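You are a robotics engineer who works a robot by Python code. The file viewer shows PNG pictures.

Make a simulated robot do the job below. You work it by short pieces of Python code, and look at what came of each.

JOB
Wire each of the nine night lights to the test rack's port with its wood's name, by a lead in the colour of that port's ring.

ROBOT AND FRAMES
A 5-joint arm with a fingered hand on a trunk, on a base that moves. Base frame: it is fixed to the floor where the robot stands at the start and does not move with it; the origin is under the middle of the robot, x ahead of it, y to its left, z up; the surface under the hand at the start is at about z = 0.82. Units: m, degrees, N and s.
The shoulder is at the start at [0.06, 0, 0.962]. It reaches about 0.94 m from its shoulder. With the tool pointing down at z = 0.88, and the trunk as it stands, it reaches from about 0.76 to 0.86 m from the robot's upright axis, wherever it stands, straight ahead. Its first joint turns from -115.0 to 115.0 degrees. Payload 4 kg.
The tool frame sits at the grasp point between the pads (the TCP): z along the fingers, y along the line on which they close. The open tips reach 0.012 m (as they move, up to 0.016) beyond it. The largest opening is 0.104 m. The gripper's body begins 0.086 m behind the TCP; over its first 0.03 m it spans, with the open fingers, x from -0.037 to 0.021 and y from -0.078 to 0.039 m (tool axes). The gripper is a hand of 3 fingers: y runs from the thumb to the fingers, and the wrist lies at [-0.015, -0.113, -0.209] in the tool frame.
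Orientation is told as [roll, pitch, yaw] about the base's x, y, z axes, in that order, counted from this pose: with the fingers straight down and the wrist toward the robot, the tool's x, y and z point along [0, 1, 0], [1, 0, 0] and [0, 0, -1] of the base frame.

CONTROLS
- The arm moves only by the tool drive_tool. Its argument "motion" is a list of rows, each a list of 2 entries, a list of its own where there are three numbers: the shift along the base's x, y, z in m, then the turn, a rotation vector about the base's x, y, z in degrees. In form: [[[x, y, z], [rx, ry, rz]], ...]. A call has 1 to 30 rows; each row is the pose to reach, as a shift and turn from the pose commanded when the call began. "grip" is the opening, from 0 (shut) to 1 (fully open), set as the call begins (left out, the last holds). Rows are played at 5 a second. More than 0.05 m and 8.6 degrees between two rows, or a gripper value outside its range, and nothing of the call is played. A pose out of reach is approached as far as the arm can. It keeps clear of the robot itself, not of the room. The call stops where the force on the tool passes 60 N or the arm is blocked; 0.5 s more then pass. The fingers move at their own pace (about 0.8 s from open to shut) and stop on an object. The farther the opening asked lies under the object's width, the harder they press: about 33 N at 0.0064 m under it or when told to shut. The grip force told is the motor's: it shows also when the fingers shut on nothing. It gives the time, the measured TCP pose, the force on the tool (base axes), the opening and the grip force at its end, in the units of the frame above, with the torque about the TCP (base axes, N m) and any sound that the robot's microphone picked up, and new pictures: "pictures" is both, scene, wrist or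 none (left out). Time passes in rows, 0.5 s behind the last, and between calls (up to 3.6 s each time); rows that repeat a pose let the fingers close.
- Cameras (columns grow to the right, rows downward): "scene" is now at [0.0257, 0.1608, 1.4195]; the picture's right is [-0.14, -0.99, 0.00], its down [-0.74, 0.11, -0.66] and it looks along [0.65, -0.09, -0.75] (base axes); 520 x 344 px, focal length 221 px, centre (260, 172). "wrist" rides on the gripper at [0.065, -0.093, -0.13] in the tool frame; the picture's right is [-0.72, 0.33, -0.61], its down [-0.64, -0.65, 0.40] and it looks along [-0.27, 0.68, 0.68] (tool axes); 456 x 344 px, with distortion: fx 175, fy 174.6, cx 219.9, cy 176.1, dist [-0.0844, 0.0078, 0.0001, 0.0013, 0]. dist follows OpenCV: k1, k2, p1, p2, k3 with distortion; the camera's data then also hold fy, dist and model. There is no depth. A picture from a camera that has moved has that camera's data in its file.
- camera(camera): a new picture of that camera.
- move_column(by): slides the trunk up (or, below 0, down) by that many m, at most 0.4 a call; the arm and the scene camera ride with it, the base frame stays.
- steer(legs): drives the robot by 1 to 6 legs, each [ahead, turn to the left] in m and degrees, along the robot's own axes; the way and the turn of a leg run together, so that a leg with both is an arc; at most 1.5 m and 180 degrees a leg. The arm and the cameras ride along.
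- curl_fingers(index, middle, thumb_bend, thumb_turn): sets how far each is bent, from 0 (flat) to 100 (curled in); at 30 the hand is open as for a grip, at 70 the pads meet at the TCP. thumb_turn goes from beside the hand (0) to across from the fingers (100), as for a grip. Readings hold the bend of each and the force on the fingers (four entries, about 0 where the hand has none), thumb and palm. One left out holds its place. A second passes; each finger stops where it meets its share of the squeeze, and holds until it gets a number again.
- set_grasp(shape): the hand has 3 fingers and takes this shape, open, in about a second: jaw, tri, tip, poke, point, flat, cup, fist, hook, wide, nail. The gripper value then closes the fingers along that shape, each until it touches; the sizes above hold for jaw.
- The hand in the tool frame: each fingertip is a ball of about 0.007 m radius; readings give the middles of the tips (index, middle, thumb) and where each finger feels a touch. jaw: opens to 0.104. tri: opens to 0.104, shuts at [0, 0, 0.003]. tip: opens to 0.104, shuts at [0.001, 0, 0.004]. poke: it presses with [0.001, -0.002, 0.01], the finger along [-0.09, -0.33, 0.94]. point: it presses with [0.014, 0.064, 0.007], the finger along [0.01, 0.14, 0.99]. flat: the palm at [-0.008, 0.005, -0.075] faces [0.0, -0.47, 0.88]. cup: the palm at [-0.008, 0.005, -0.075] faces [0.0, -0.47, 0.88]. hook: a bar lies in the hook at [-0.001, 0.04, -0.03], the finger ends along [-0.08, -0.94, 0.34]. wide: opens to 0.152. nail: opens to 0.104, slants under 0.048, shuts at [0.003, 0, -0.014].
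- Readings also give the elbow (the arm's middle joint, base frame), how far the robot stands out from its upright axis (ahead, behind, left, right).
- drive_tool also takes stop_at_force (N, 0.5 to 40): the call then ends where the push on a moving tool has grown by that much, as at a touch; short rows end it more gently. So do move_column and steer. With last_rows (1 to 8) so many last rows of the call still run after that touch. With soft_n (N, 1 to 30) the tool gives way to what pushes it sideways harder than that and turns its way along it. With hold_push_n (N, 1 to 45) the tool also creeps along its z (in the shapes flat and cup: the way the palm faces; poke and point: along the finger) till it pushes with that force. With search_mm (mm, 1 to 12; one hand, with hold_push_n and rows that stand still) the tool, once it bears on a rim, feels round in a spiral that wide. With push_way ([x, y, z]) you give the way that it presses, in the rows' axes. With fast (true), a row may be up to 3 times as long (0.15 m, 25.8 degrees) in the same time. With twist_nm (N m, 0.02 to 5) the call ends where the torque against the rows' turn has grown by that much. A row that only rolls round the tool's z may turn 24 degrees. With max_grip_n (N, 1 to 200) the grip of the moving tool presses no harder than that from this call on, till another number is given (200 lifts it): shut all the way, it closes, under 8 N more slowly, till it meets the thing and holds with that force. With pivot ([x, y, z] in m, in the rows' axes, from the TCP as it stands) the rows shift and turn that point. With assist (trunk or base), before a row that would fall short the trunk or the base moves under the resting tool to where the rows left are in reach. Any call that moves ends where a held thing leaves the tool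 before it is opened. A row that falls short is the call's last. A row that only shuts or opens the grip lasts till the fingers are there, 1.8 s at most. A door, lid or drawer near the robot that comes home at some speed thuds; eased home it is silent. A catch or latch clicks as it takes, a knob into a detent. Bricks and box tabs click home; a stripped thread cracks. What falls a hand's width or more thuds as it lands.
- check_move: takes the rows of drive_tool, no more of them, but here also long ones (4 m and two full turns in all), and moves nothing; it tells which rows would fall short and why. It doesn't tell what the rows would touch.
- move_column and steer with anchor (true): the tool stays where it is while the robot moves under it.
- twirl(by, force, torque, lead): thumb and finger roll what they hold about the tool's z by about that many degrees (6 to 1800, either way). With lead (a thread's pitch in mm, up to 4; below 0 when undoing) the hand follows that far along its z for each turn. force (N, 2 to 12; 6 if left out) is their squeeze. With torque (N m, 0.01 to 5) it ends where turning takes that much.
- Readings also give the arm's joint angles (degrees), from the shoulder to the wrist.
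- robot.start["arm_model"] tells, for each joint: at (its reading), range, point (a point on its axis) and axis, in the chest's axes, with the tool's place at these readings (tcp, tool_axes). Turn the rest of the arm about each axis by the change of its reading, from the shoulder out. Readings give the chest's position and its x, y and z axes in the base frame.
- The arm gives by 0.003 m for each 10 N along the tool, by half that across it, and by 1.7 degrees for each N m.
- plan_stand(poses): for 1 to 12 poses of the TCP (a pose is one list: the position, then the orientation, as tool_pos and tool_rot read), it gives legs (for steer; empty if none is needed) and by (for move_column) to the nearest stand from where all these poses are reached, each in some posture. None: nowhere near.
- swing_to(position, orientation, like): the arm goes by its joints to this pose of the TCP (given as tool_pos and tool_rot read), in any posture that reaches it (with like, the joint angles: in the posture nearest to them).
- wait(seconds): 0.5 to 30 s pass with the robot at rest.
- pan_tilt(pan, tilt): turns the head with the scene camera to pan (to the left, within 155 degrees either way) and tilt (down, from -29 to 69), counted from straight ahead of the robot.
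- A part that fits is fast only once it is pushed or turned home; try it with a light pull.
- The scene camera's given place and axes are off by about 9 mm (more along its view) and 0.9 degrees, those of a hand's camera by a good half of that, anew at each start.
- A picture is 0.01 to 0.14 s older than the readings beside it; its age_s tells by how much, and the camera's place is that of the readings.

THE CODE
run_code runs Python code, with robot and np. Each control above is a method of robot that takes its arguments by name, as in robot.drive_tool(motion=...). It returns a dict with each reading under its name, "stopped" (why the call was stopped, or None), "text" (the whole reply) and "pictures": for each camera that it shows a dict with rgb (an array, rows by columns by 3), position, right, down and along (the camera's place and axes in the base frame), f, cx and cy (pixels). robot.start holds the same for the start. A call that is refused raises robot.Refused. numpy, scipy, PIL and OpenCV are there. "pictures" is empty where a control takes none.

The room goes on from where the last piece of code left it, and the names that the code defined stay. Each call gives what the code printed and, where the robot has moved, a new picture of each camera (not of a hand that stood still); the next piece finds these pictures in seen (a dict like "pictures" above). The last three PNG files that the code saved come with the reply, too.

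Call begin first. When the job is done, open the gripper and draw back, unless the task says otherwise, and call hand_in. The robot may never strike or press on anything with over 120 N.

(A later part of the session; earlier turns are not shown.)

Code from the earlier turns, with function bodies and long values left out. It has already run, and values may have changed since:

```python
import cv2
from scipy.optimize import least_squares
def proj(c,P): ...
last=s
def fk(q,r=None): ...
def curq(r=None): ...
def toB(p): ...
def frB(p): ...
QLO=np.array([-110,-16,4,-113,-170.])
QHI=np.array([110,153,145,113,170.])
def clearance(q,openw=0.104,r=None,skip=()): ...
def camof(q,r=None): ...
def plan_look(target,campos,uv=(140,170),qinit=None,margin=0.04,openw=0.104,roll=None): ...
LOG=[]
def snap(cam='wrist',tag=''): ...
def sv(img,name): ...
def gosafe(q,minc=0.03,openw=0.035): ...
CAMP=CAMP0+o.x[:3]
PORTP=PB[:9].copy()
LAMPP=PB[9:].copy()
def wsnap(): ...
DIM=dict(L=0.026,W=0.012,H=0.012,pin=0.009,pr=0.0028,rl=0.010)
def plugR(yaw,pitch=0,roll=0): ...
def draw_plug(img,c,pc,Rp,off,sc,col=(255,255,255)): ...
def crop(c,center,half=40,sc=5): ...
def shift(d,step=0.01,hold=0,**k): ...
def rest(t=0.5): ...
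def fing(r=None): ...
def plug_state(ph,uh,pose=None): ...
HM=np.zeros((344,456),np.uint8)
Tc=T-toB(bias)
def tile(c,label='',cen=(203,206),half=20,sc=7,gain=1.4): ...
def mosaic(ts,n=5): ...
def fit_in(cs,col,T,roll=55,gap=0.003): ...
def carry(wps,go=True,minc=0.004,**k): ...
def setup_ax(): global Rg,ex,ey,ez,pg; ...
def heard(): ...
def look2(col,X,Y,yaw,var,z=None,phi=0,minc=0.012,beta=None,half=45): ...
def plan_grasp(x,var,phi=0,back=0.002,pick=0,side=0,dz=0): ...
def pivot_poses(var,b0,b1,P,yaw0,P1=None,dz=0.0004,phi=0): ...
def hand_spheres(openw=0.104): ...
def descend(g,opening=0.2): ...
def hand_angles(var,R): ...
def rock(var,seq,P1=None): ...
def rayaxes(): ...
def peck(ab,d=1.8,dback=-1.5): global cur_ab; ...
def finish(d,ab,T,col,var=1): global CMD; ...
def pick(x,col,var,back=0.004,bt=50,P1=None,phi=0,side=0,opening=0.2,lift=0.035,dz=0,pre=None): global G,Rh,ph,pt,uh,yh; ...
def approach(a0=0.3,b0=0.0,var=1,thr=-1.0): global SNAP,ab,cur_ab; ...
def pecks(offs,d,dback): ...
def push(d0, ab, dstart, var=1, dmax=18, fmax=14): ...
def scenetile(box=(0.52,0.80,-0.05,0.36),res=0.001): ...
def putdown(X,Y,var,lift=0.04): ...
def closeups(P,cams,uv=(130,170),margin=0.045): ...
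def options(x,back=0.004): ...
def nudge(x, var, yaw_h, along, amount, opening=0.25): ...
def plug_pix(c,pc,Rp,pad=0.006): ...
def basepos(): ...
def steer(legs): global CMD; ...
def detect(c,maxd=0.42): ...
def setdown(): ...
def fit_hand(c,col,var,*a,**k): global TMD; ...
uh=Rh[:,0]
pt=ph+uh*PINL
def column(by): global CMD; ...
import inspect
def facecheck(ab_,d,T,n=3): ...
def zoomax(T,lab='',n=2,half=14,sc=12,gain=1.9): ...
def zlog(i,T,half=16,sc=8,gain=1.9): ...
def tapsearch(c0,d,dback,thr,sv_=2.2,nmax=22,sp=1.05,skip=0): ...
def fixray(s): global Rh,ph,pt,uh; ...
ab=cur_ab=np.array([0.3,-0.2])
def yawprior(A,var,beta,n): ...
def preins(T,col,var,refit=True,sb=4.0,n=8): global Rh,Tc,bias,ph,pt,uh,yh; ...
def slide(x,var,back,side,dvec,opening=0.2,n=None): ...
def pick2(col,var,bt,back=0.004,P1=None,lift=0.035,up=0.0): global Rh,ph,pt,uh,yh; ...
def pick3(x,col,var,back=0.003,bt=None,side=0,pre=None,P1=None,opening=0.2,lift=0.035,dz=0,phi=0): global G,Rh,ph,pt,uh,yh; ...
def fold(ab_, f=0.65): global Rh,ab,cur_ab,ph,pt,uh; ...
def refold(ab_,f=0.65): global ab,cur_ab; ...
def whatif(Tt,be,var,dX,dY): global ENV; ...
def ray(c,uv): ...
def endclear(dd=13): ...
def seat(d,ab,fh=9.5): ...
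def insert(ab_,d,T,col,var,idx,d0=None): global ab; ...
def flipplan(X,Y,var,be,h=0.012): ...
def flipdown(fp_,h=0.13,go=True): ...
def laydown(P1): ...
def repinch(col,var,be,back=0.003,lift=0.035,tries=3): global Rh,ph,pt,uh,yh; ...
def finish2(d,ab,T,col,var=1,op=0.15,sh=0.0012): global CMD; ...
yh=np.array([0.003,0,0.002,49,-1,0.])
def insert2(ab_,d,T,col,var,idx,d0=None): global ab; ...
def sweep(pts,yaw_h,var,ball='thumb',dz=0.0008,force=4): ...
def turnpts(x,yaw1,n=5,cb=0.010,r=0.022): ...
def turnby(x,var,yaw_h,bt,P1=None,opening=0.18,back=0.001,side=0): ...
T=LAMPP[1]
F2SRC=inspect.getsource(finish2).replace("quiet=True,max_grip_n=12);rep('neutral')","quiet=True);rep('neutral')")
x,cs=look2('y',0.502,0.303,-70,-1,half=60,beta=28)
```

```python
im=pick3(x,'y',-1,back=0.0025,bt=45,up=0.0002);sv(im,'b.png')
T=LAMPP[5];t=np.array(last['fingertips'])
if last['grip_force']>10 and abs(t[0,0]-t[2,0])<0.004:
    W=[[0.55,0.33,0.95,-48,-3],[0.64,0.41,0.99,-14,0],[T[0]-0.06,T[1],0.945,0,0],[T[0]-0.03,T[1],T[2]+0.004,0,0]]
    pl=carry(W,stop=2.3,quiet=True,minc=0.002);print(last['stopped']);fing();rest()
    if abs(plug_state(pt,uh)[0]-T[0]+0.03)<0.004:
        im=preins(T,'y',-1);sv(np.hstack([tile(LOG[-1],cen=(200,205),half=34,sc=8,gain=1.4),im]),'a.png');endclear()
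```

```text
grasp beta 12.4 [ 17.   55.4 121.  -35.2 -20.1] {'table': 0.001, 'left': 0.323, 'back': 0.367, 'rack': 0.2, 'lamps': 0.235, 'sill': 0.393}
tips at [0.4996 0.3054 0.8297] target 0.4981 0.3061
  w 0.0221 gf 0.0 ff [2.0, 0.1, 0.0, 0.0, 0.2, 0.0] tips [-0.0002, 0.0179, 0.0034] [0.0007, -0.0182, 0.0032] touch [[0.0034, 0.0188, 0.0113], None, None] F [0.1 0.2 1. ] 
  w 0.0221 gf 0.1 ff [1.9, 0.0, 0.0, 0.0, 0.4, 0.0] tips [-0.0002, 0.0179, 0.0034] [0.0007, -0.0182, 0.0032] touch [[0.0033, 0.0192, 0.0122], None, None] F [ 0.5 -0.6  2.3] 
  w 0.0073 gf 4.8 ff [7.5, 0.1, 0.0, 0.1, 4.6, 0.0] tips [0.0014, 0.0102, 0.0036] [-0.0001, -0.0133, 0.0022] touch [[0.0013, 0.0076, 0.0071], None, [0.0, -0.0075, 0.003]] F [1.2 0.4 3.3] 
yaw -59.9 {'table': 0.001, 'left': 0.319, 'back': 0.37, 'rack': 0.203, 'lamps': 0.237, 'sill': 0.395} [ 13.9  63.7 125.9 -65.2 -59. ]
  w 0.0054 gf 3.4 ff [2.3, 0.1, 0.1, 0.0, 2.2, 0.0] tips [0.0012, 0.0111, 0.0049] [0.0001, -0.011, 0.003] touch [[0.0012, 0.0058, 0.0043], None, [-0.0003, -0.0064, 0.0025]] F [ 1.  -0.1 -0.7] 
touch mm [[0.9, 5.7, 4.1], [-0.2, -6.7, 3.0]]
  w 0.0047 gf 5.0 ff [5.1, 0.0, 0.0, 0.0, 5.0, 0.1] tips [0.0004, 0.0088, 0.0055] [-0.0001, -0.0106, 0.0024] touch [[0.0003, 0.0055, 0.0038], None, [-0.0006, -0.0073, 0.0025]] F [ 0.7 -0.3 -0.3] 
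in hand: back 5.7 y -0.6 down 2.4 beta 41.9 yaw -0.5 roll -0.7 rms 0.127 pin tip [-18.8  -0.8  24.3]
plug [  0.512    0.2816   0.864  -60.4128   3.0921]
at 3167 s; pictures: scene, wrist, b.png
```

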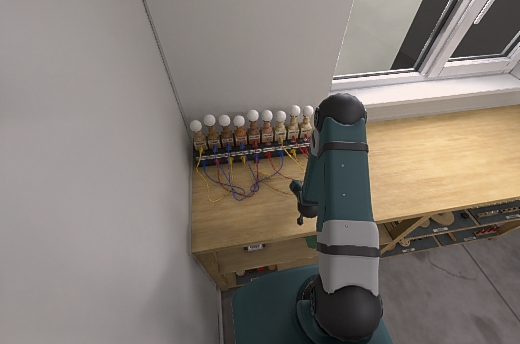

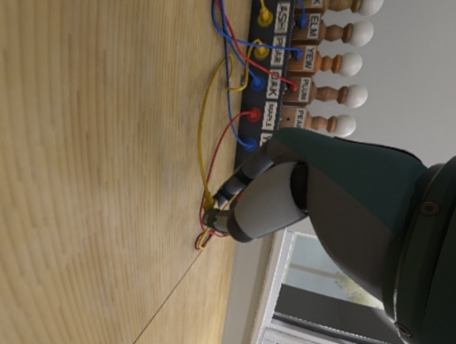

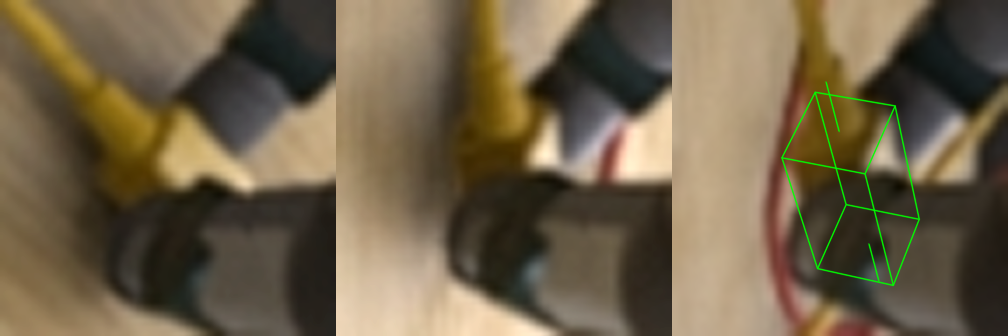

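```python
yh=yh.copy();yh[3]=46
putdown(0.505,0.315,-1)
x,cs=look2('y',0.505,0.312,-78,-1,half=60,beta=25);options(x)
```

```text
put down yaw -58.2
0.5038 0.3092 0.8274 yaw -79.2 pitch 6.7 roll 9.4 rms 0.104
-8 [(1, -27, np.True_), (-1, 17, np.True_)]
0 [(1, -23, np.True_), (-1, 21, np.True_)]
8 [(1, -19, np.True_), (-1, 25, np.True_)]
at 3176 s; pictures: scene, wrist, a.png
```

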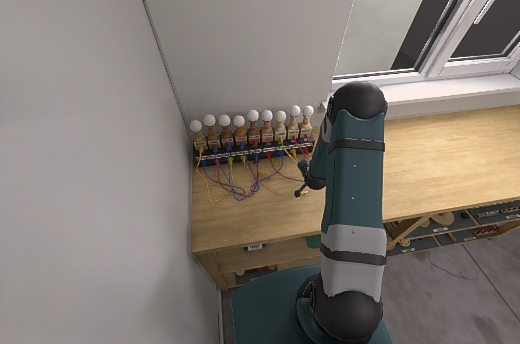

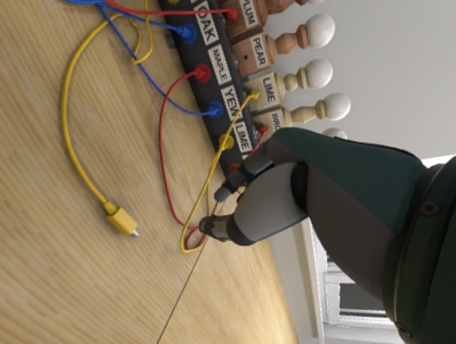

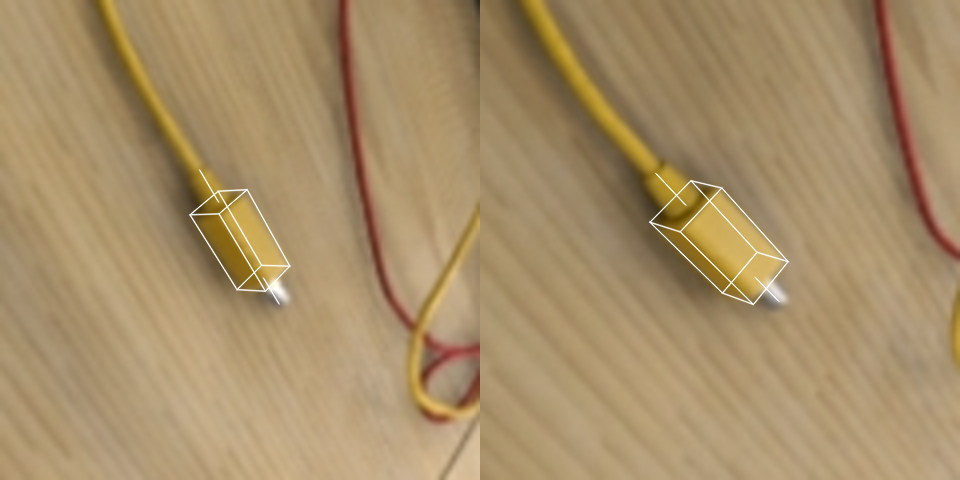

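```python
x[3]=np.radians(-77)
im=pick3(x,'y',-1,back=0.002,bt=44,up=0.0,dz=0.0006);sv(im,'b.png')
T=LAMPP[5];t=np.array(last['fingertips'])
if last['grip_force']>10 and abs(t[0,0]-t[2,0])<0.004:
    W=[[0.55,0.33,0.95,-48,-3],[0.64,0.41,0.99,-14,0],[T[0]-0.06,T[1],0.945,0,0],[T[0]-0.03,T[1],T[2]+0.004,0,0]]
    pl=carry(W,stop=2.3,quiet=True,minc=0.002);print(last['stopped']);fing();rest()
    if abs(plug_state(pt,uh)[0]-T[0]+0.03)<0.004:
        im=preins(T,'y',-1);sv(np.hstack([tile(LOG[-1],cen=(200,205),half=34,sc=8,gain=1.4),im]),'a.png');endclear()
```

```text
grasp beta 22.8 [ 15.   56.6 122.2 -41.3 -34.9] {'table': 0.002, 'left': 0.32, 'back': 0.367, 'rack': 0.2, 'lamps': 0.234, 'sill': 0.398}
tips at [0.5039 0.3103 0.8286] target 0.5034 0.3112
  w 0.0182 gf 0.1 ff [0.1, 0.0, 0.0, 0.1, 1.3, 0.1] tips [-0.0007, 0.017, 0.0044] [-0.0004, -0.0186, 0.0035] touch [None, None, [0.0029, -0.0219, 0.0128]] F [-0.3  1.3  1.6] 
  w 0.0223 gf 0.1 ff [0.1, 0.0, 0.0, 0.0, 0.0, 0.1] tips [-0.0007, 0.017, 0.0044] [0.0001, -0.0192, 0.0028] touch None F [-0.5  0.6 -0.7] 
  w 0.0053 gf 4.8 ff [5.4, 0.0, 0.0, 0.1, 5.4, 0.1] tips [0.0012, 0.009, 0.0051] [-0.0005, -0.0141, 0.003] touch [[0.0012, 0.0036, 0.0038], None, [-0.0002, -0.0084, 0.0027]] F [ 0.2 -0.2  1. ] 
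yaw -59.8 {'table': 0.0, 'left': 0.318, 'back': 0.368, 'rack': 0.201, 'lamps': 0.236, 'sill': 0.401} [ 13.2  63.4 125.1 -63.5 -58.1]
  w 0.0051 gf 4.6 ff [6.0, 0.0, 0.0, 0.0, 5.3, 0.1] tips [0.0012, 0.009, 0.0051] [-0.0005, -0.0141, 0.003] touch [[0.0003, 0.0043, 0.0037], None, [-0.0002, -0.0083, 0.0041]] F [0.  0.3 2.2] 
touch mm [[1.0, 4.0, 4.3], [-0.3, -7.8, 3.2]]
  w 0.0059 gf 12.7 ff [12.2, 0.0, 0.0, 0.0, 12.0, 0.0] tips [0.0026, 0.0083, 0.0039] [-0.0011, -0.0128, 0.0023] touch [[0.0014, 0.0036, 0.0041], None, [-0.0002, -0.0074, 0.003]] F [ 0.1 -0.4  0.6] 
in hand: back 5.3 y -2.1 down 2.6 beta 37.0 yaw 0.2 roll -0.0 rms 0.116 pin tip [-20.   -2.   22.4]
plug [  0.516    0.2865   0.8647 -59.5729   7.0274]
31 rows; end q [  -1.5   57.    82.7   11.4 -111.5] {'table': 0.042, 'left': 0.285, 'back': 0.186, 'rack': 0.024, 'lamps': 0.052, 'sill': 0.334}
None
  w 0.006 gf 12.2 ff [12.1, 0.1, 0.0, 0.0, 12.0, 0.0] tips [0.0026, 0.0083, 0.0039] [0.0018, -0.0136, 0.0031] touch [[0.0017, 0.0048, 0.0044], None, [0.0013, -0.0075, 0.0027]] F [ 0.4 -0.4 -1.2] 
touch mm [[1.9, 5.0, 3.8], [2.2, -6.9, 3.0]]
few features []
yaw prior -1.5
in hand: back 5.1 y -1.2 down 3.5 beta 37.3 yaw 0.7 roll 0.8 rms 0.095 pin tip [-19.2  -0.9  23.1]
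tip-target mm [-29.1  -1.2   2.3] axis [ 1.    -0.001 -0.01 ]
camera [0.629 0.405 1.039] gap to lamp front 124.6 index [0.7596 0.435  0.9182] [0.7469 0.4527 0.9205] {'table': 90.4, 'left': 284.4, 'back': 144.0, 'rack': 6.4, 'lamps': 9.6, 'sill': 316.8}
at 3209 s; pictures: scene, wrist, b.png, a.png
```

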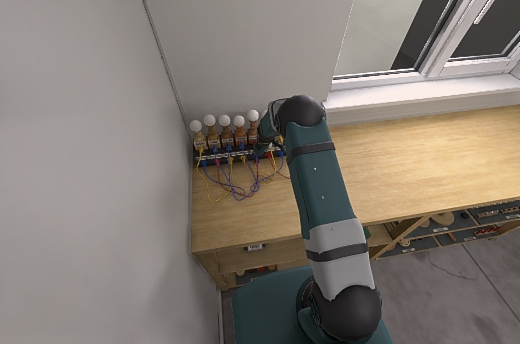

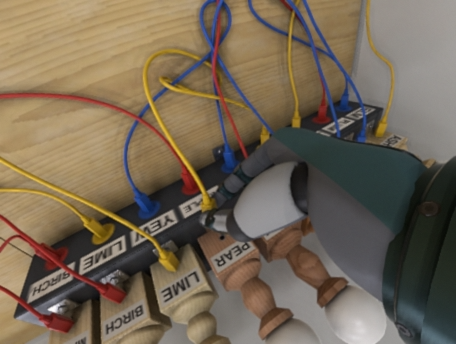

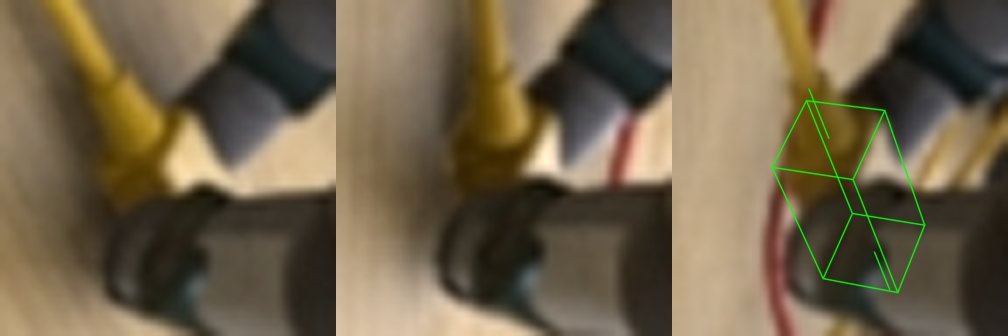

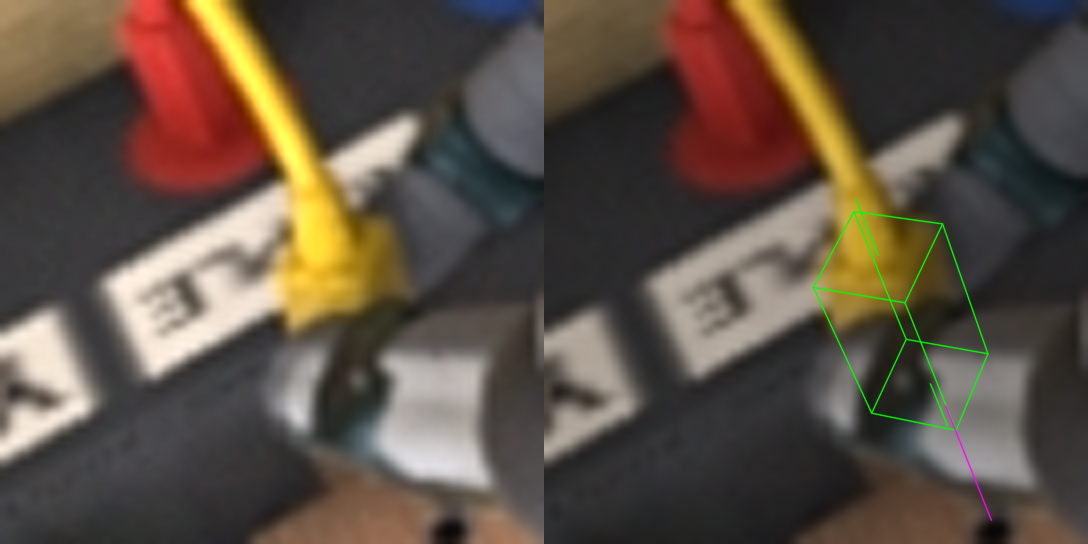

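```python
Tc=Tc+np.array([0,0,0.0012]);setup_ax();fold((2.0,1.6));endclear()
pl=carry([[Tc[0]-0.02,Tc[1],Tc[2]+0.001,0,0]],quiet=True,minc=0.001,stop=3)
d,im=approach(0.0,0.0,-1);sv(im,'a.png');print(d);fing()
F=pecks([(1.8,0),(-1.8,0),(0,1.8),(0,-1.8)],d+0.3,d-3)
```

```text
axis turned 3.5 deg
camera [0.631 0.401 1.041] gap to lamp front 123.0 index [0.7588 0.4356 0.9189] [0.745  0.4526 0.9207] {'table': 91.1, 'left': 284.1, 'back': 143.8, 'rack': 7.1, 'lamps': 9.4, 'sill': 317.8}
2 rows; end q [  -1.7   58.    81.    11.9 -115.2] {'table': 0.091, 'left': 0.284, 'back': 0.177, 'rack': 0.016, 'lamps': 0.042, 'sill': 0.331}
d-3.0 F [-0.3  0.5 -0. ] at [-2.   0.7 -0.3] gf 12.1 idx [2.6 8.3 3.9] th [  1.8 -13.6   3.1]  
d-1.5 F [ 0.   0.1 -0.1] at [-0.5 -0.2 -0.3] gf 11.5 idx [1.4 8.5 5.2] th [  0.7 -12.3   3. ]  
d0.0 F [-0.3  0.1 -0.2] at [ 0.7 -0.  -0.7] gf 12.1 idx [1.4 8.5 5.2] th [  0.7 -12.3   3. ]  
d1.0 F [ 0.2 -0.2  0.3] at [ 1.6 -0.1 -0.7] gf 11.7 idx [1.4 8.9 3.5] th [  0.7 -12.3   3. ]  
d2.0 F [-0.   0.  -0.1] at [ 2.9 -0.2 -0.8] gf 11.9 idx [1.4 8.9 3.5] th [  0.7 -12.3   3. ]  
d3.0 F [0.1 0.1 0.1] at [ 4.   0.1 -1.4] gf 11.9 idx [1.4 8.9 3.5] th [  0.7 -12.3   3. ]  
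d4.0 F [-0.  0.  0.] at [ 4.8  0.2 -0.6] gf 12.3 idx [1.4 8.9 3.5] th [  0.7 -12.3   3. ]  
d5.0 F [-2.1 -0.3 -0.2] at [5.3 0.3 0.1] gf 11.9 idx [1.4 8.9 3.5] th [  0.7 -12.3   3. ]  
5
  w 0.0066 gf 11.9 ff [12.4, 0.0, 0.0, 0.1, 12.8, 0.0] tips [0.0014, 0.0089, 0.0035] [0.0007, -0.0123, 0.003] touch [[0.0011, 0.0049, 0.0044], None, [0.0001, -0.0064, 0.0028]] F [-1.8 -0.1  0.4] 
peck (1.8, 0) F [-2.4  0.   0.2] at [ 6.1  1.5 -0.5] gf 12.0 idx [1.4 8.9 3.5] th [  0.7 -12.3   3. ]  
peck (-1.8, 0) F [-2.4 -0.5  0.5] at [ 5.3 -2.3 -0.9] gf 12.0 idx [1.8 8.9 4.5] th [  0.5 -11.9   2.5]  
peck (0, 1.8) F [-1.6  0.3  0.1] at [ 5.7 -0.1  0.8] gf 11.8 idx [1.8 8.9 4.5] th [  0.3 -12.2   3. ]  
peck (0, -1.8) F [ 0.1  0.2 -0.2] at [ 6.1 -0.2 -2.3] gf 11.8 idx [1.8 8.9 4.5] th [  1.3 -11.8   3.1]
at 3232 s; pictures: scene, wrist, a.png
```

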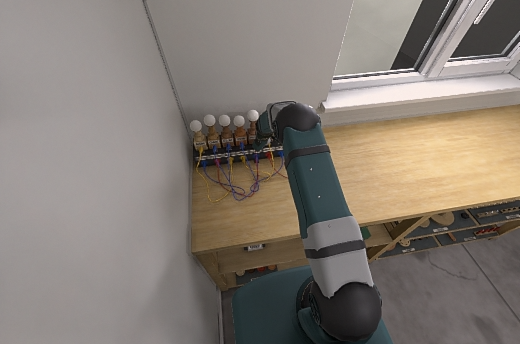

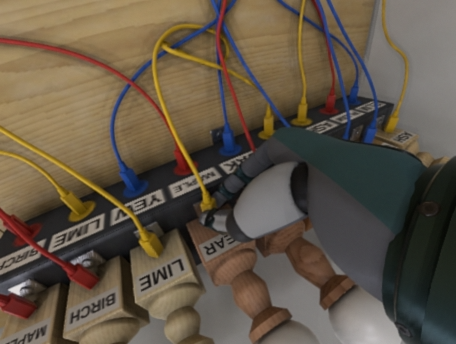

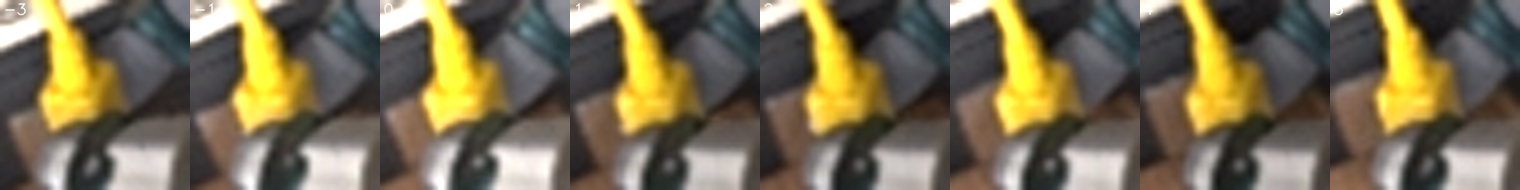

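```python
print(T, LAMPP[5], cur_ab)
dd=insert2((0.0,-1.9),5.3,T,'y',-1,14,d0=4.0)
print(dd)
```

```text
[0.7756 0.4221 0.9241] [0.7756 0.4221 0.9241] [ 0.  -1.8]
p F [-0.6  0.9 -0.6] at [ 6.  -0.  -2.6] gf 12.3 idx [1.8 8.9 4.5] th [  0.9 -12.    3.2]  
d6.3 F [-1.2  1.1 -0.5] at [ 6.5  0.5 -2.4] gf 13.3 idx [1.3 9.5 3.1] th [  0.7 -12.7   3.3]  
d7.3 F [-2.6  0.4 -0.2] at [ 7.7  0.4 -2.3] gf 13.3 idx [1.5 8.4 4.4] th [  0.6 -12.    3. ]  
d8.3 F [-4.3 -0.1 -0. ] at [ 9.1  0.1 -2.7] gf 13.1 idx [0.1 8.6 4.2] th [  0.2 -12.3   3. ]  
d9.3 F [-2.7 -0.3  0.6] at [ 9.7 -0.1 -2.8] gf 17.8 idx [2.2 8.1 4.4] th [  0.9 -13.3   3.3]  
d10.3 F [-4.5  0.1  0.8] at [10.1 -0.4 -3.7] gf 18.1 idx [2.2 8.1 4.4] th [  0.9 -13.3   3.3]  
d11.3 F [-4.5  1.   0.4] at [11.1 -0.1 -1.6] gf 24.1 idx [0.9 7.6 3.8] th [  0.7 -12.1   2. ]  
d12.3 F [-5.2 -0.3  0.7] at [11.1 -0.3 -2.3] gf 24.0 idx [0.9 7.6 3.8] th [  0.1 -12.5   2.8]  
d13.3 F [-5.8  0.1  0.6] at [11.9  1.1 -2.3] gf 31.1 idx [0.9 7.6 3.8] th [  1.6 -12.    2.5]  
d14.3 F [-5.5  0.2  0.4] at [13.  -0.4 -2.4] gf 30.5 idx [0.9 7.6 3.8] th [  0.6 -11.    3. ]  
d15.3 F [-6.6 -0.  -0. ] at [14.3  0.5 -0.9] gf 31.8 idx [1.7 7.2 4. ] th [  1.2 -12.5   2.8]  
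d16.3 F [-5.6  0.1  0.3] at [15.4  0.6 -1.9] gf 31.3 idx [0.7 7.5 4. ] th [  1.2 -12.5   2.8] heard: snap 
16.3 True
seat 17.0 F [-7.3  0.7  0.5] at [15.8  0.3 -1.3] gf 30.5 idx [0.7 7.5 4. ] th [  1.2 -12.5   2.8]  
seat 17.7 F [-8.7  1.4  0.7] at [16.5  0.2 -1.1] gf 30.9 idx [0.2 7.9 3.8] th [  1.2 -12.5   2.8]  
seat 18.4 F [-9.1  1.4  0.5] at [16.5  0.1 -1.2] gf 30.6 idx [0.2 7.9 3.8] th [  1.2 -12.5   2.8]  
seat 19.1 F [-9.6  1.3  0.5] at [16.5  0.4 -1.4] gf 31.4 idx [2.1 8.5 4. ] th [  1.2 -12.5   2.8]  
pull 12.0 F [ 2.9  0.4 -1.2] at [15.5  0.3 -2.4] gf 31.8 idx [1.4 7.1 4.3] th [  0.3 -11.8   2.3]  
neutral F [ 0.1 -0.  -0.6] at [15.4  0.2 -3.2] gf 31.2 idx [1.4 7.1 4.3] th [  0.3 -11.8   2.3]  
  w 0.0161 gf 0.1 ff [0.0, 0.0, 0.0, 0.0, 0.1, 0.0] tips [0.0004, 0.0157, 0.0042] [0.0005, -0.0163, 0.003] touch None F [-0.6 -0.2 -0.2] 
  w 0.0161 gf 0.1 ff [0.0, 0.0, 0.1, 0.0, 0.1, 0.0] tips [0.0004, 0.0157, 0.0042] [0.0005, -0.0163, 0.003] touch None F [-0.2  0.4 -1. ] 
few features []
few features []
seated: gap -1.9 mm  dY -0.8 dZ 0.3 yaw 1.9 pitch 1.8 roll -61.9 rms 0.114
18.299999999999997
at 3291 s; pictures: scene, wrist, a.png, b.png
```

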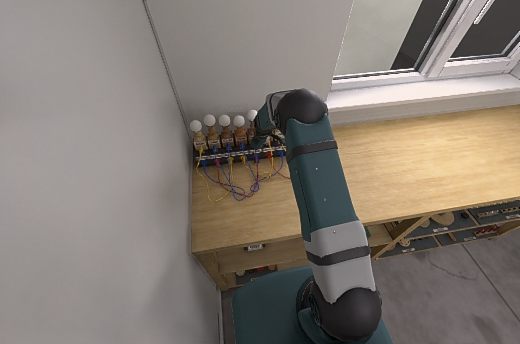

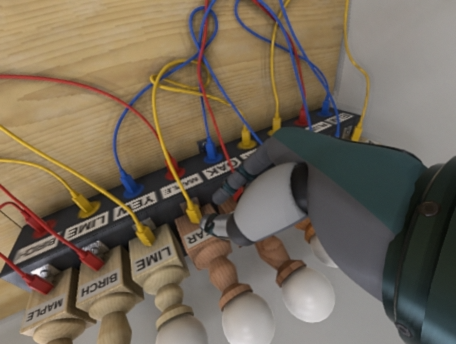

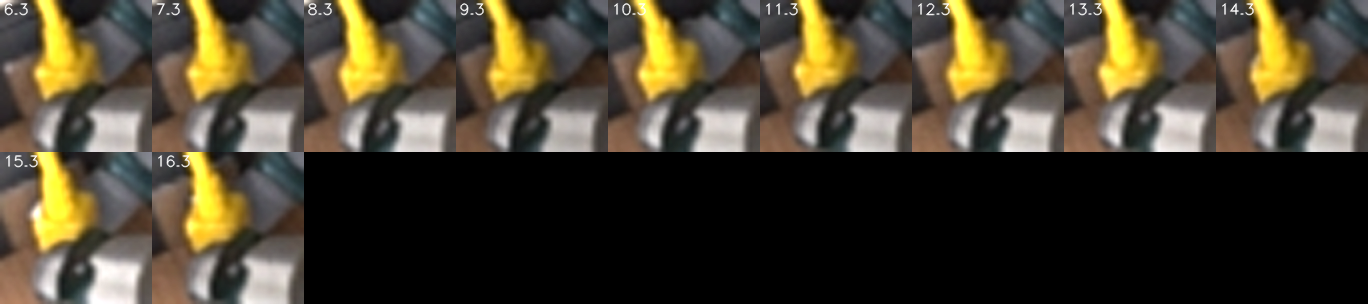

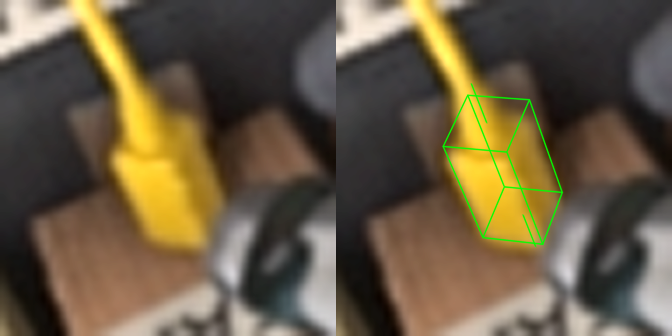

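```python
shift([-0.05,0,0.05],step=0.02)
```

```text
t 3292.7 pos [0.7702, 0.2312, 1.0187] rot [-37.5, 43.3, 76.7] F [0.4, 0.9, -1.4] w 0.0161 gf 0.1 q [  -2.8   41.3   96.8   12.8 -114.3] stopped None
at 3293 s; pictures: scene, wrist
```

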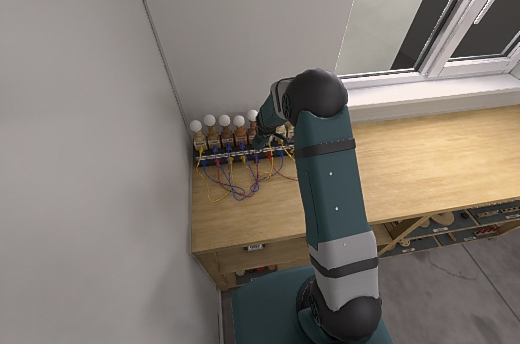

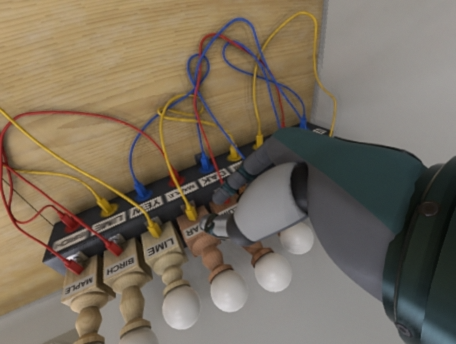

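```python
QS=[]
for Y in (0.26,0.36,0.46,0.56,0.64,0.71):
    P=[0.75,Y,0.885]
    q,cst=plan_look(frB(P),frB([0.69,Y-0.0,1.06]),uv=(135,190),qinit=[curq()[0],25,95,20,-70],margin=0.05,openw=0.022)
    p,R,_=fk(q,last)
    print(Y,np.round(q,1),round(float(cst),4),'tcp',np.round(toB(p),3),'cam',np.round(toB(p+R@CAMP),3),{k:round(v,3) for k,v in clearance(q,0.022).items()})
    QS.append(q)
```

```text
0.26 [   8.    61.2   65.6   48.4 -170. ] 0.0421 tcp [0.704 0.333 0.949] cam [0.669 0.278 1.106] {'table': 0.106, 'left': 0.309, 'back': 0.185, 'rack': 0.05, 'lamps': 0.05, 'sill': 0.259}
0.36 [  -0.7   55.6   80.4   30.1 -165.7] 0.0436 tcp [0.699 0.433 0.943] cam [0.644 0.373 1.092] {'table': 0.099, 'left': 0.29, 'back': 0.191, 'rack': 0.049, 'lamps': 0.057, 'sill': 0.339}
0.46 [  -9.8   58.8   71.8   39.2 -152.6] 0.04 tcp [0.701 0.533 0.946] cam [0.653 0.471 1.097] {'table': 0.102, 'left': 0.201, 'back': 0.189, 'rack': 0.049, 'lamps': 0.054, 'sill': 0.409}
0.56 [ -18.1   62.2   65.    41.6 -146.9] 0.0342 tcp [0.701 0.632 0.946] cam [0.654 0.564 1.095] {'table': 0.102, 'left': 0.111, 'back': 0.189, 'rack': 0.05, 'lamps': 0.054, 'sill': 0.487}
0.64 [ -22.9   67.    57.5   50.7 -170. ] 0.0135 tcp [0.68  0.698 0.928] cam [0.679 0.633 1.085] {'table': 0.085, 'left': 0.055, 'back': 0.208, 'rack': 0.05, 'lamps': 0.073, 'sill': 0.536}
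0.71 [-21.2  50.6  87.3 -11.  -49. ] 0.26 tcp [0.71  0.693 1.011] cam [0.552 0.675 1.072] {'table': 0.177, 'left': 0.05, 'back': 0.183, 'rack': 0.098, 'lamps': 0.048, 'sill': 0.579}
at 3293 s; pictures: none, as the robot has not moved
```

```python
def plan_look2(target,campos,uv,qinit,margin=0.045,openw=0.022,zmin=0.975):
    dcam=np.array([(uv[0]-220)/175,(uv[1]-176)/175,1]);dcam/=np.linalg.norm(dcam)
    def res(q):
        cp,cR=camof(q);d=target-cp;d/=np.linalg.norm(d)
        cl=np.array(list(clearance(q,openw).values()));p,R,_=fk(q,last)
        return np.r_[(cp-campos)*5,(cR@dcam-d)*1.0,np.minimum(cl-margin,0)*50,min(p[2]-zmin,0)*50]
    best=None
    for a in (-150,-100,-60):
        qi=list(qinit);qi[4]=a
        o=least_squares(res,np.clip(qi,QLO+.1,QHI-.1),bounds=(QLO,QHI))
        if best is None or o.cost<best.cost: best=o
    return best.x,best.cost
QS=[]
for Y in (0.26,0.38,0.50,0.62,0.71):
    P=[0.75,Y,0.885]
    q,cst=plan_look2(frB(P),frB([0.68,min(Y,0.66),1.08]),(135,190),[curq()[0],45,85,20,-70])
    p,R,_=fk(q,last)
    print(Y,np.round(q,1),round(float(cst),4),'tcp',np.round(toB(p),3),'cam',np.round(toB(p+R@CAMP),3),{k:round(v,3) for k,v in clearance(q,0.022).items()})
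    QS.append(q)
```

```text
0.26 [   8.6   58.9   65.6   49.3 -170. ] 0.0376 tcp [0.71  0.326 0.974] cam [0.671 0.272 1.131] {'table': 0.132, 'left': 0.31, 'back': 0.179, 'rack': 0.062, 'lamps': 0.045, 'sill': 0.25}
0.38 [  -1.9   56.    71.8   43.4 -165.4] 0.0335 tcp [0.71  0.447 0.974] cam [0.669 0.387 1.129] {'table': 0.131, 'left': 0.283, 'back': 0.179, 'rack': 0.062, 'lamps': 0.045, 'sill': 0.344}
0.5 [ -12.6   57.8   68.7   42.6 -153.9] 0.03 tcp [0.71  0.57  0.975] cam [0.664 0.504 1.125] {'table': 0.131, 'left': 0.169, 'back': 0.179, 'rack': 0.061, 'lamps': 0.045, 'sill': 0.438}
0.62 [ -22.5   64.2   56.    47.2 -143.2] 0.0267 tcp [0.71  0.692 0.975] cam [0.661 0.62  1.121] {'table': 0.131, 'left': 0.056, 'back': 0.179, 'rack': 0.061, 'lamps': 0.045, 'sill': 0.539}
0.71 [ -25.2   58.3   69.7   34.2 -170. ] 0.039 tcp [0.688 0.732 0.975] cam [0.658 0.652 1.122] {'table': 0.13, 'left': 0.045, 'back': 0.202, 'rack': 0.074, 'lamps': 0.068, 'sill': 0.568}
at 3293 s; pictures: none, as the robot has not moved
```

```python
FC=[]
for q in QS[:4]:
    gosafe(q,openw=0.022,minc=0.04);rest();FC.append(wsnap());print(np.round(last['force'],1) if 'force' in last else '', last['stopped'])
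big=[cv2.resize(c['rgb'],None,fx=1.6,fy=1.6,interpolation=cv2.INTER_CUBIC) for c in FC]
sv(mosaic(big,2),'a.png')
```

```text
None
 None
 None
 None
at 3299 s; pictures: scene, wrist, a.png
```

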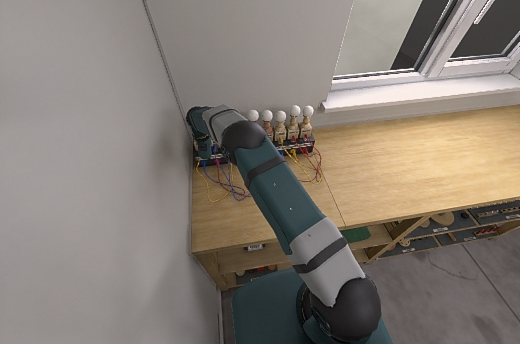

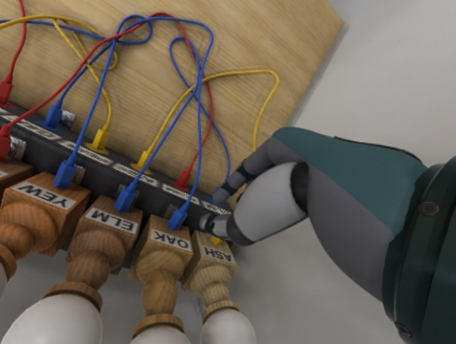

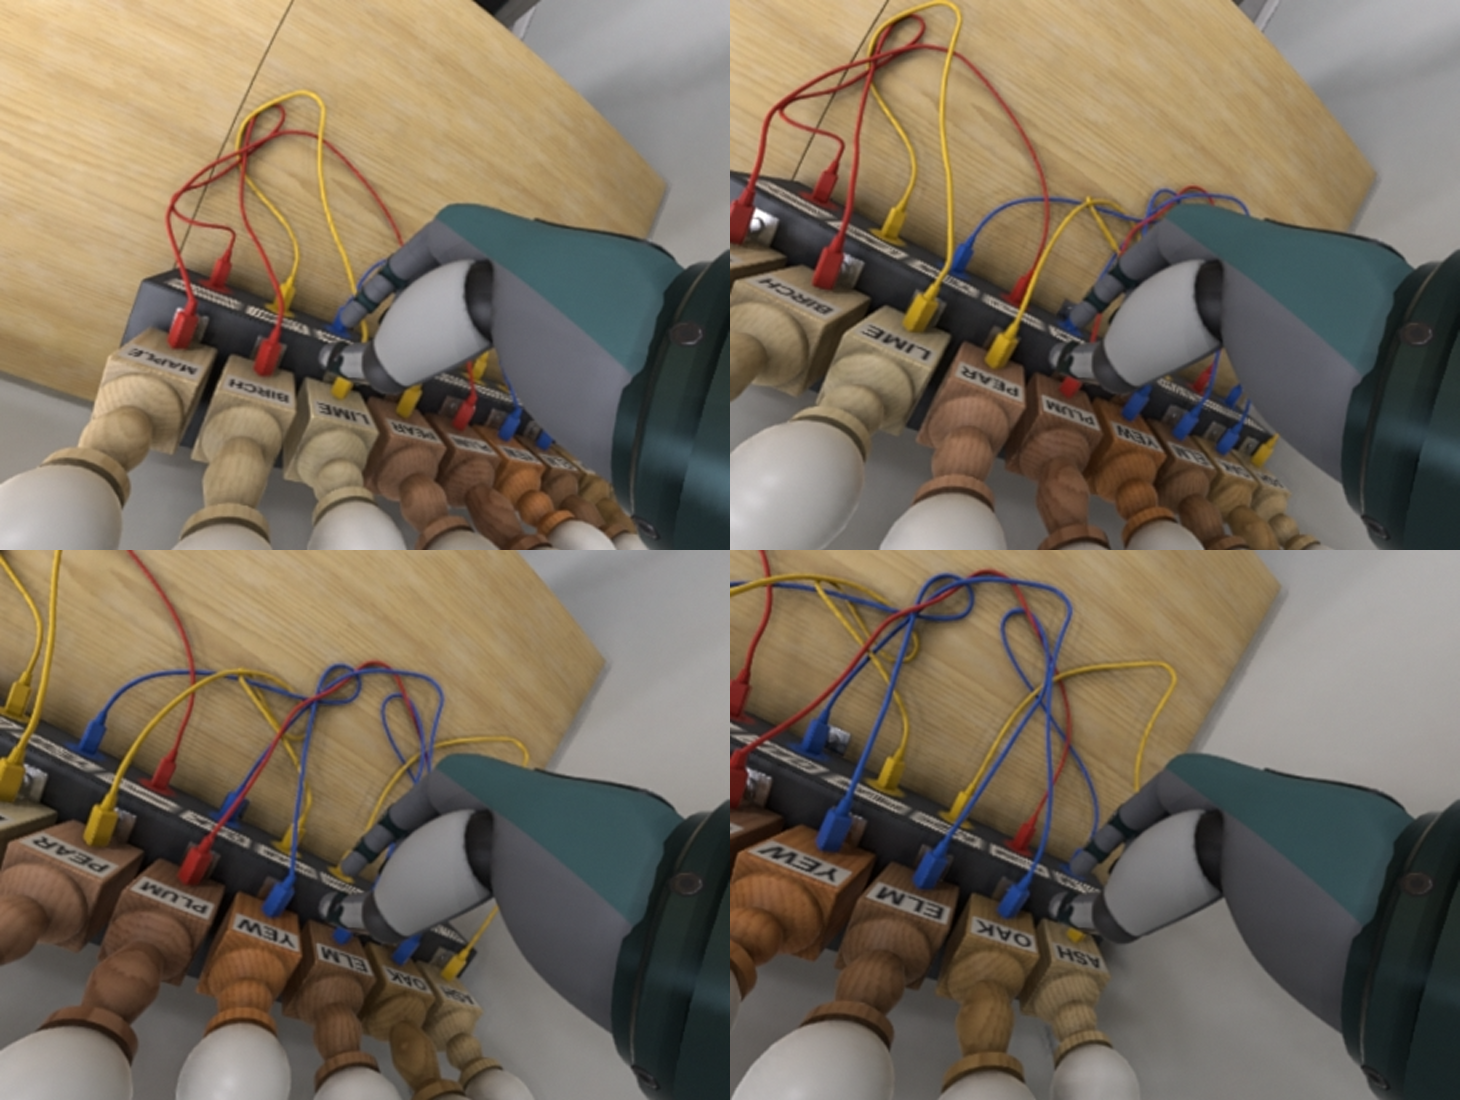

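```python
gosafe(QS[4],openw=0.022,minc=0.04);rest();FC.append(wsnap())
def best_cam(Tp):
    b=None
    for c in FC:
        u=proj(c,frB(np.array(Tp)))[0]
        if not(18<u[0]<438 and 18<u[1]<326): continue
        m=HM[int(u[1])-12:int(u[1])+12,int(u[0])-12:int(u[0])+12]
        if m.any(): continue
        s=np.hypot(u[0]-150,u[1]-176)
        if b is None or s<b[0]: b=(s,c,u)
    return b
ts=[]
for nm,arr in (('port',PORTP),('lamp',LAMPP)):
    for i,Tp in enumerate(arr):
        b=best_cam(np.array(Tp)-[0.008,0,0])
        if b is None: print(nm,i,'no view');ts.append(np.zeros((240,240,3),np.uint8));continue
        ts.append(tile(b[1],'%s %d'%(nm,i),cen=b[2],half=20,sc=6,gain=1.3))
sv(mosaic(ts,6),'a.png')
```

```text
at 3301 s; pictures: scene, wrist, a.png
```

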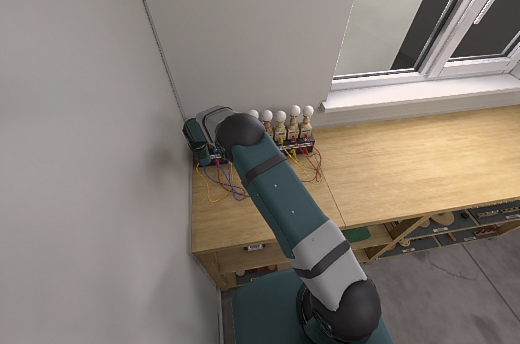

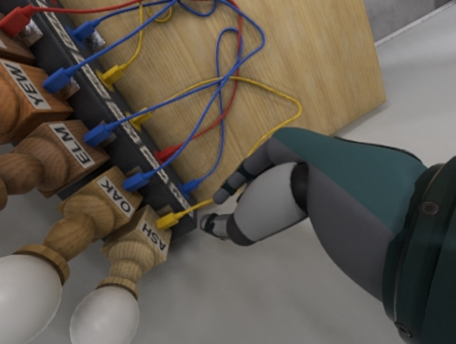

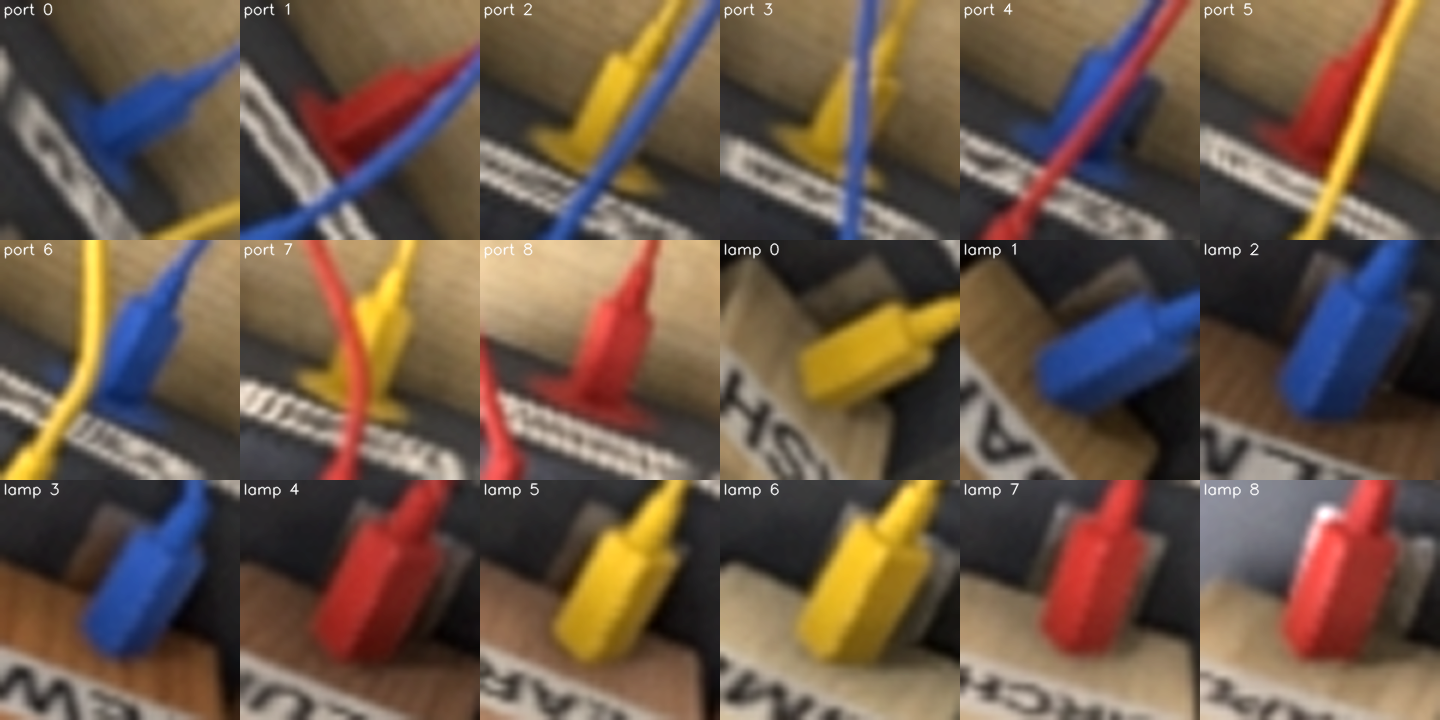

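```python
PC='brYYbrbYr'.lower(); LC='ybbbryyrr'
for nm,arr,cols in (('port',PORTP,PC),('lamp',LAMPP,LC)):
    for i,Tp in enumerate(arr):
        Tp=np.array(Tp);cs=[]
        for c in FC:
            u=proj(c,frB(Tp-[0.008,0,0]))[0]
            if not(25<u[0]<330 and 25<u[1]<320): continue
            if HM[int(u[1])-10:int(u[1])+10,int(u[0])-10:int(u[0])+10].any(): continue
            if np.linalg.norm(np.array(c['position'])-frB(Tp))>0.30: continue
            cs.append(c)
        print(nm,i,cols[i],len(cs),end=' ')
        try: fit_in(cs,cols[i],Tp,roll=45,gap=0.0005)
        except Exception as e: print('fit failed',e)
gosafe([0,-10,95,65,0],openw=0.022);rest()
c=snap('scene');sv(cv2.resize(c['rgb'][95:215,175:345],None,fx=7,fy=7,interpolation=cv2.INTER_CUBIC),'a.png')
```

```text
port 0 b 1 seated: gap 0.1 mm  dY 0.1 dZ 0.2 yaw -0.3 pitch 0.9 roll 48.2 rms 0.104
port 1 r 2 seated: gap 0.0 mm  dY -0.1 dZ 1.9 yaw 0.8 pitch 7.9 roll 31.3 rms 0.134
port 2 y 2 seated: gap -1.0 mm  dY 0.3 dZ -2.9 yaw -0.9 pitch -12.7 roll 81.1 rms 0.447
port 3 y 3 seated: gap 0.3 mm  dY 0.3 dZ 1.2 yaw -2.2 pitch 5.2 roll 50.0 rms 0.247
port 4 b 1 seated: gap -3.6 mm  dY 0.2 dZ -0.5 yaw 0.3 pitch -2.9 roll 45.1 rms 0.426
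port 5 r 2 seated: gap -2.1 mm  dY 0.1 dZ -1.1 yaw -0.3 pitch -4.7 roll 71.5 rms 0.179
port 6 b 1 seated: gap -0.3 mm  dY 1.1 dZ 0.3 yaw -2.7 pitch 1.4 roll 66.8 rms 0.214
port 7 y 2 seated: gap 0.3 mm  dY 0.1 dZ 0.5 yaw 1.0 pitch 2.2 roll 79.2 rms 0.202
port 8 r 1 seated: gap -2.4 mm  dY 0.5 dZ 0.2 yaw -1.2 pitch 1.1 roll 96.6 rms 0.127
lamp 0 y 1 seated: gap 0.4 mm  dY 0.8 dZ 0.8 yaw -2.6 pitch 3.2 roll 40.5 rms 0.082
lamp 1 b 2 seated: gap 1.9 mm  dY 1.3 dZ 1.8 yaw -3.0 pitch 5.9 roll 47.9 rms 0.125
lamp 2 b 2 seated: gap 1.3 mm  dY 1.5 dZ 1.8 yaw -4.1 pitch 6.0 roll 54.7 rms 0.133
lamp 3 b 3 seated: gap 1.8 mm  dY 1.6 dZ 1.2 yaw -4.0 pitch 4.2 roll 49.7 rms 0.136
lamp 4 r 1 seated: gap -0.6 mm  dY 1.0 dZ 0.5 yaw -2.6 pitch 2.3 roll 38.4 rms 0.089
lamp 5 y 2 seated: gap -1.2 mm  dY 0.4 dZ 1.1 yaw -0.8 pitch 5.4 roll 42.8 rms 0.098
lamp 6 y 1 seated: gap -0.8 mm  dY 1.2 dZ 0.5 yaw -4.5 pitch 2.9 roll 61.7 rms 0.107
lamp 7 r 2 seated: gap -0.4 mm  dY -0.3 dZ 0.3 yaw 2.4 pitch 1.0 roll 53.9 rms 0.090
lamp 8 r 1 seated: gap -0.5 mm  dY 1.2 dZ 0.4 yaw -2.5 pitch 2.4 roll 55.1 rms 0.110
at 3305 s; pictures: scene, wrist, a.png
```

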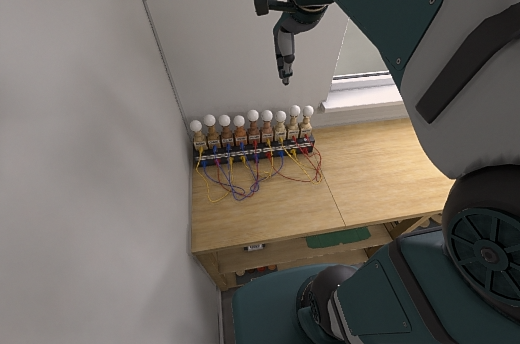

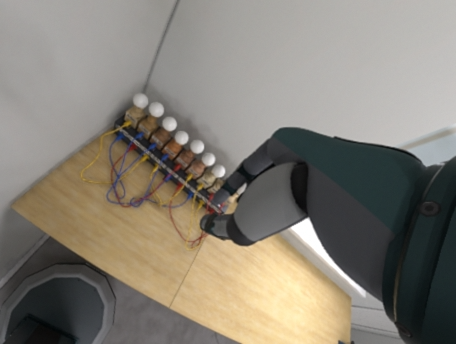

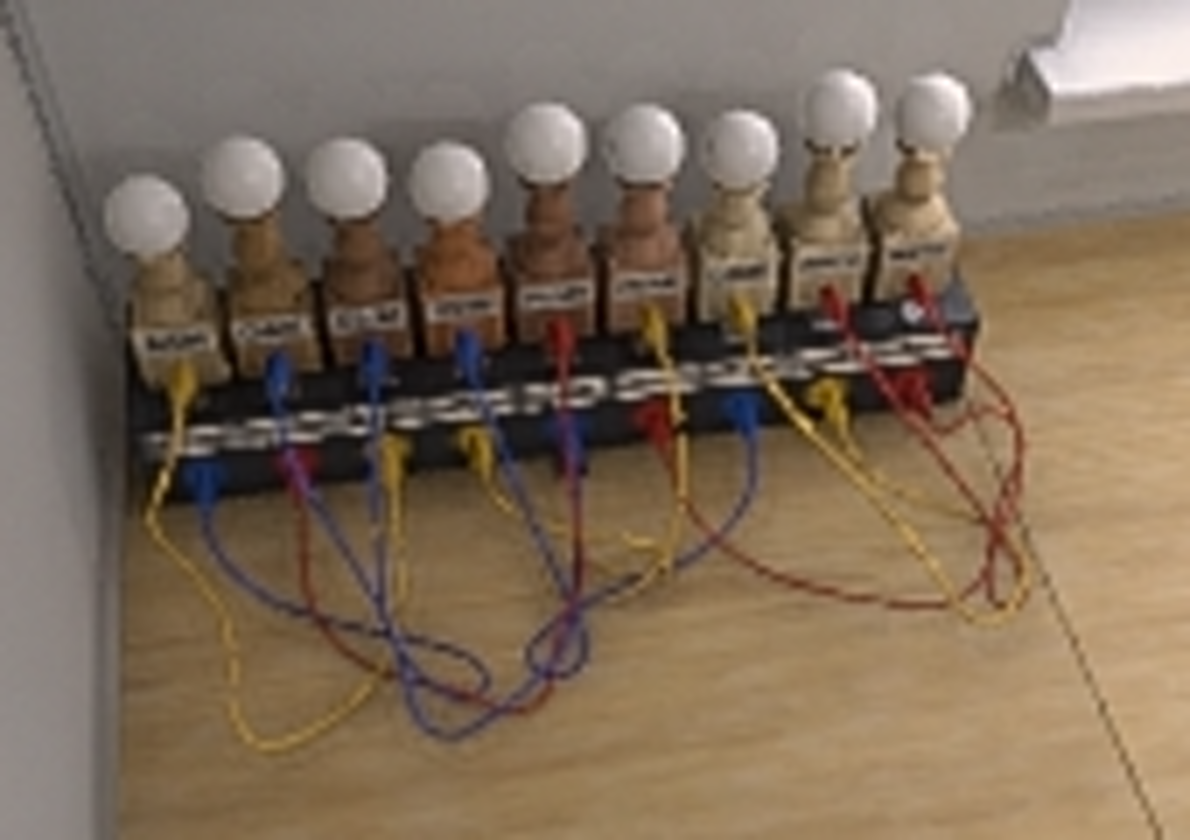

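```python
ts=[]
for c,idxs in ((FC[2],(3,4,5)),(FC[3],(1,2,3)),(FC[4],(0,1,2))):
    for i in idxs:
        Tp=np.array(LAMPP[i]);pc=frB(Tp-[DIM['L']/2,0,0])
        im,off=crop(c,proj(c,pc)[0],22,9);im=np.clip(im.astype(float)*1.7,0,255).astype(np.uint8)
        draw_plug(im,c,pc,plugR(0,0,np.radians([40,48,54,50,38,43][i])),off,9,(0,255,0));cv2.putText(im,'lamp %d'%i,(4,16),0,0.6,(255,255,255),1,cv2.LINE_AA);ts.append(im)
sv(mosaic(ts,3),'a.png')
r=robot.drive_tool(motion=[[[0,0,0],[0,0,0]]]*4,grip=1.0);print(r['text'][:700])
```

```text
t: 3310.8
tool_pos: [0.567, 0.3136, 1.4183]
tool_rot: [0.2, 6.8, -15.8]
ft_force: [-1.0, -0.2, 0.5]
mean force: [0.21, 0.08, 0.09]
ft_torque: [0.0, -0.03, 0.0]
width: 0.0926
grip_force: 0.1
shape: tip
bend: [31.0, 93.0, 33.0, 97.0]
finger forces: [0.1, 0.0, 0.0, 0.1, 0.1, 0.0]
fingertips: [[0.0002, 0.0584, 0.0028], [-0.0087, -0.002, -0.0467], [0.0001, -0.0599, 0.0009]]
joint angles: [-0.1, -10.1, 0.0, 95.2, 0.0, 64.7, 0.2]
elbow: [0.1381, 0.416, 1.5715]
joints allow a turn about the tool's z of: [0.0, 0.0]
trunk travel left (down, up): [-0.745, 0.245]
robot x, y, heading: [0.1006, 0.4272, -15.8]
stands out: [0.541, 0.286, 0.326, 0.326]
chest position: [0.1037, 0.4279, 1.2325]
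chest axes: [[0
at 3311 s; pictures: scene, wrist, a.png
```

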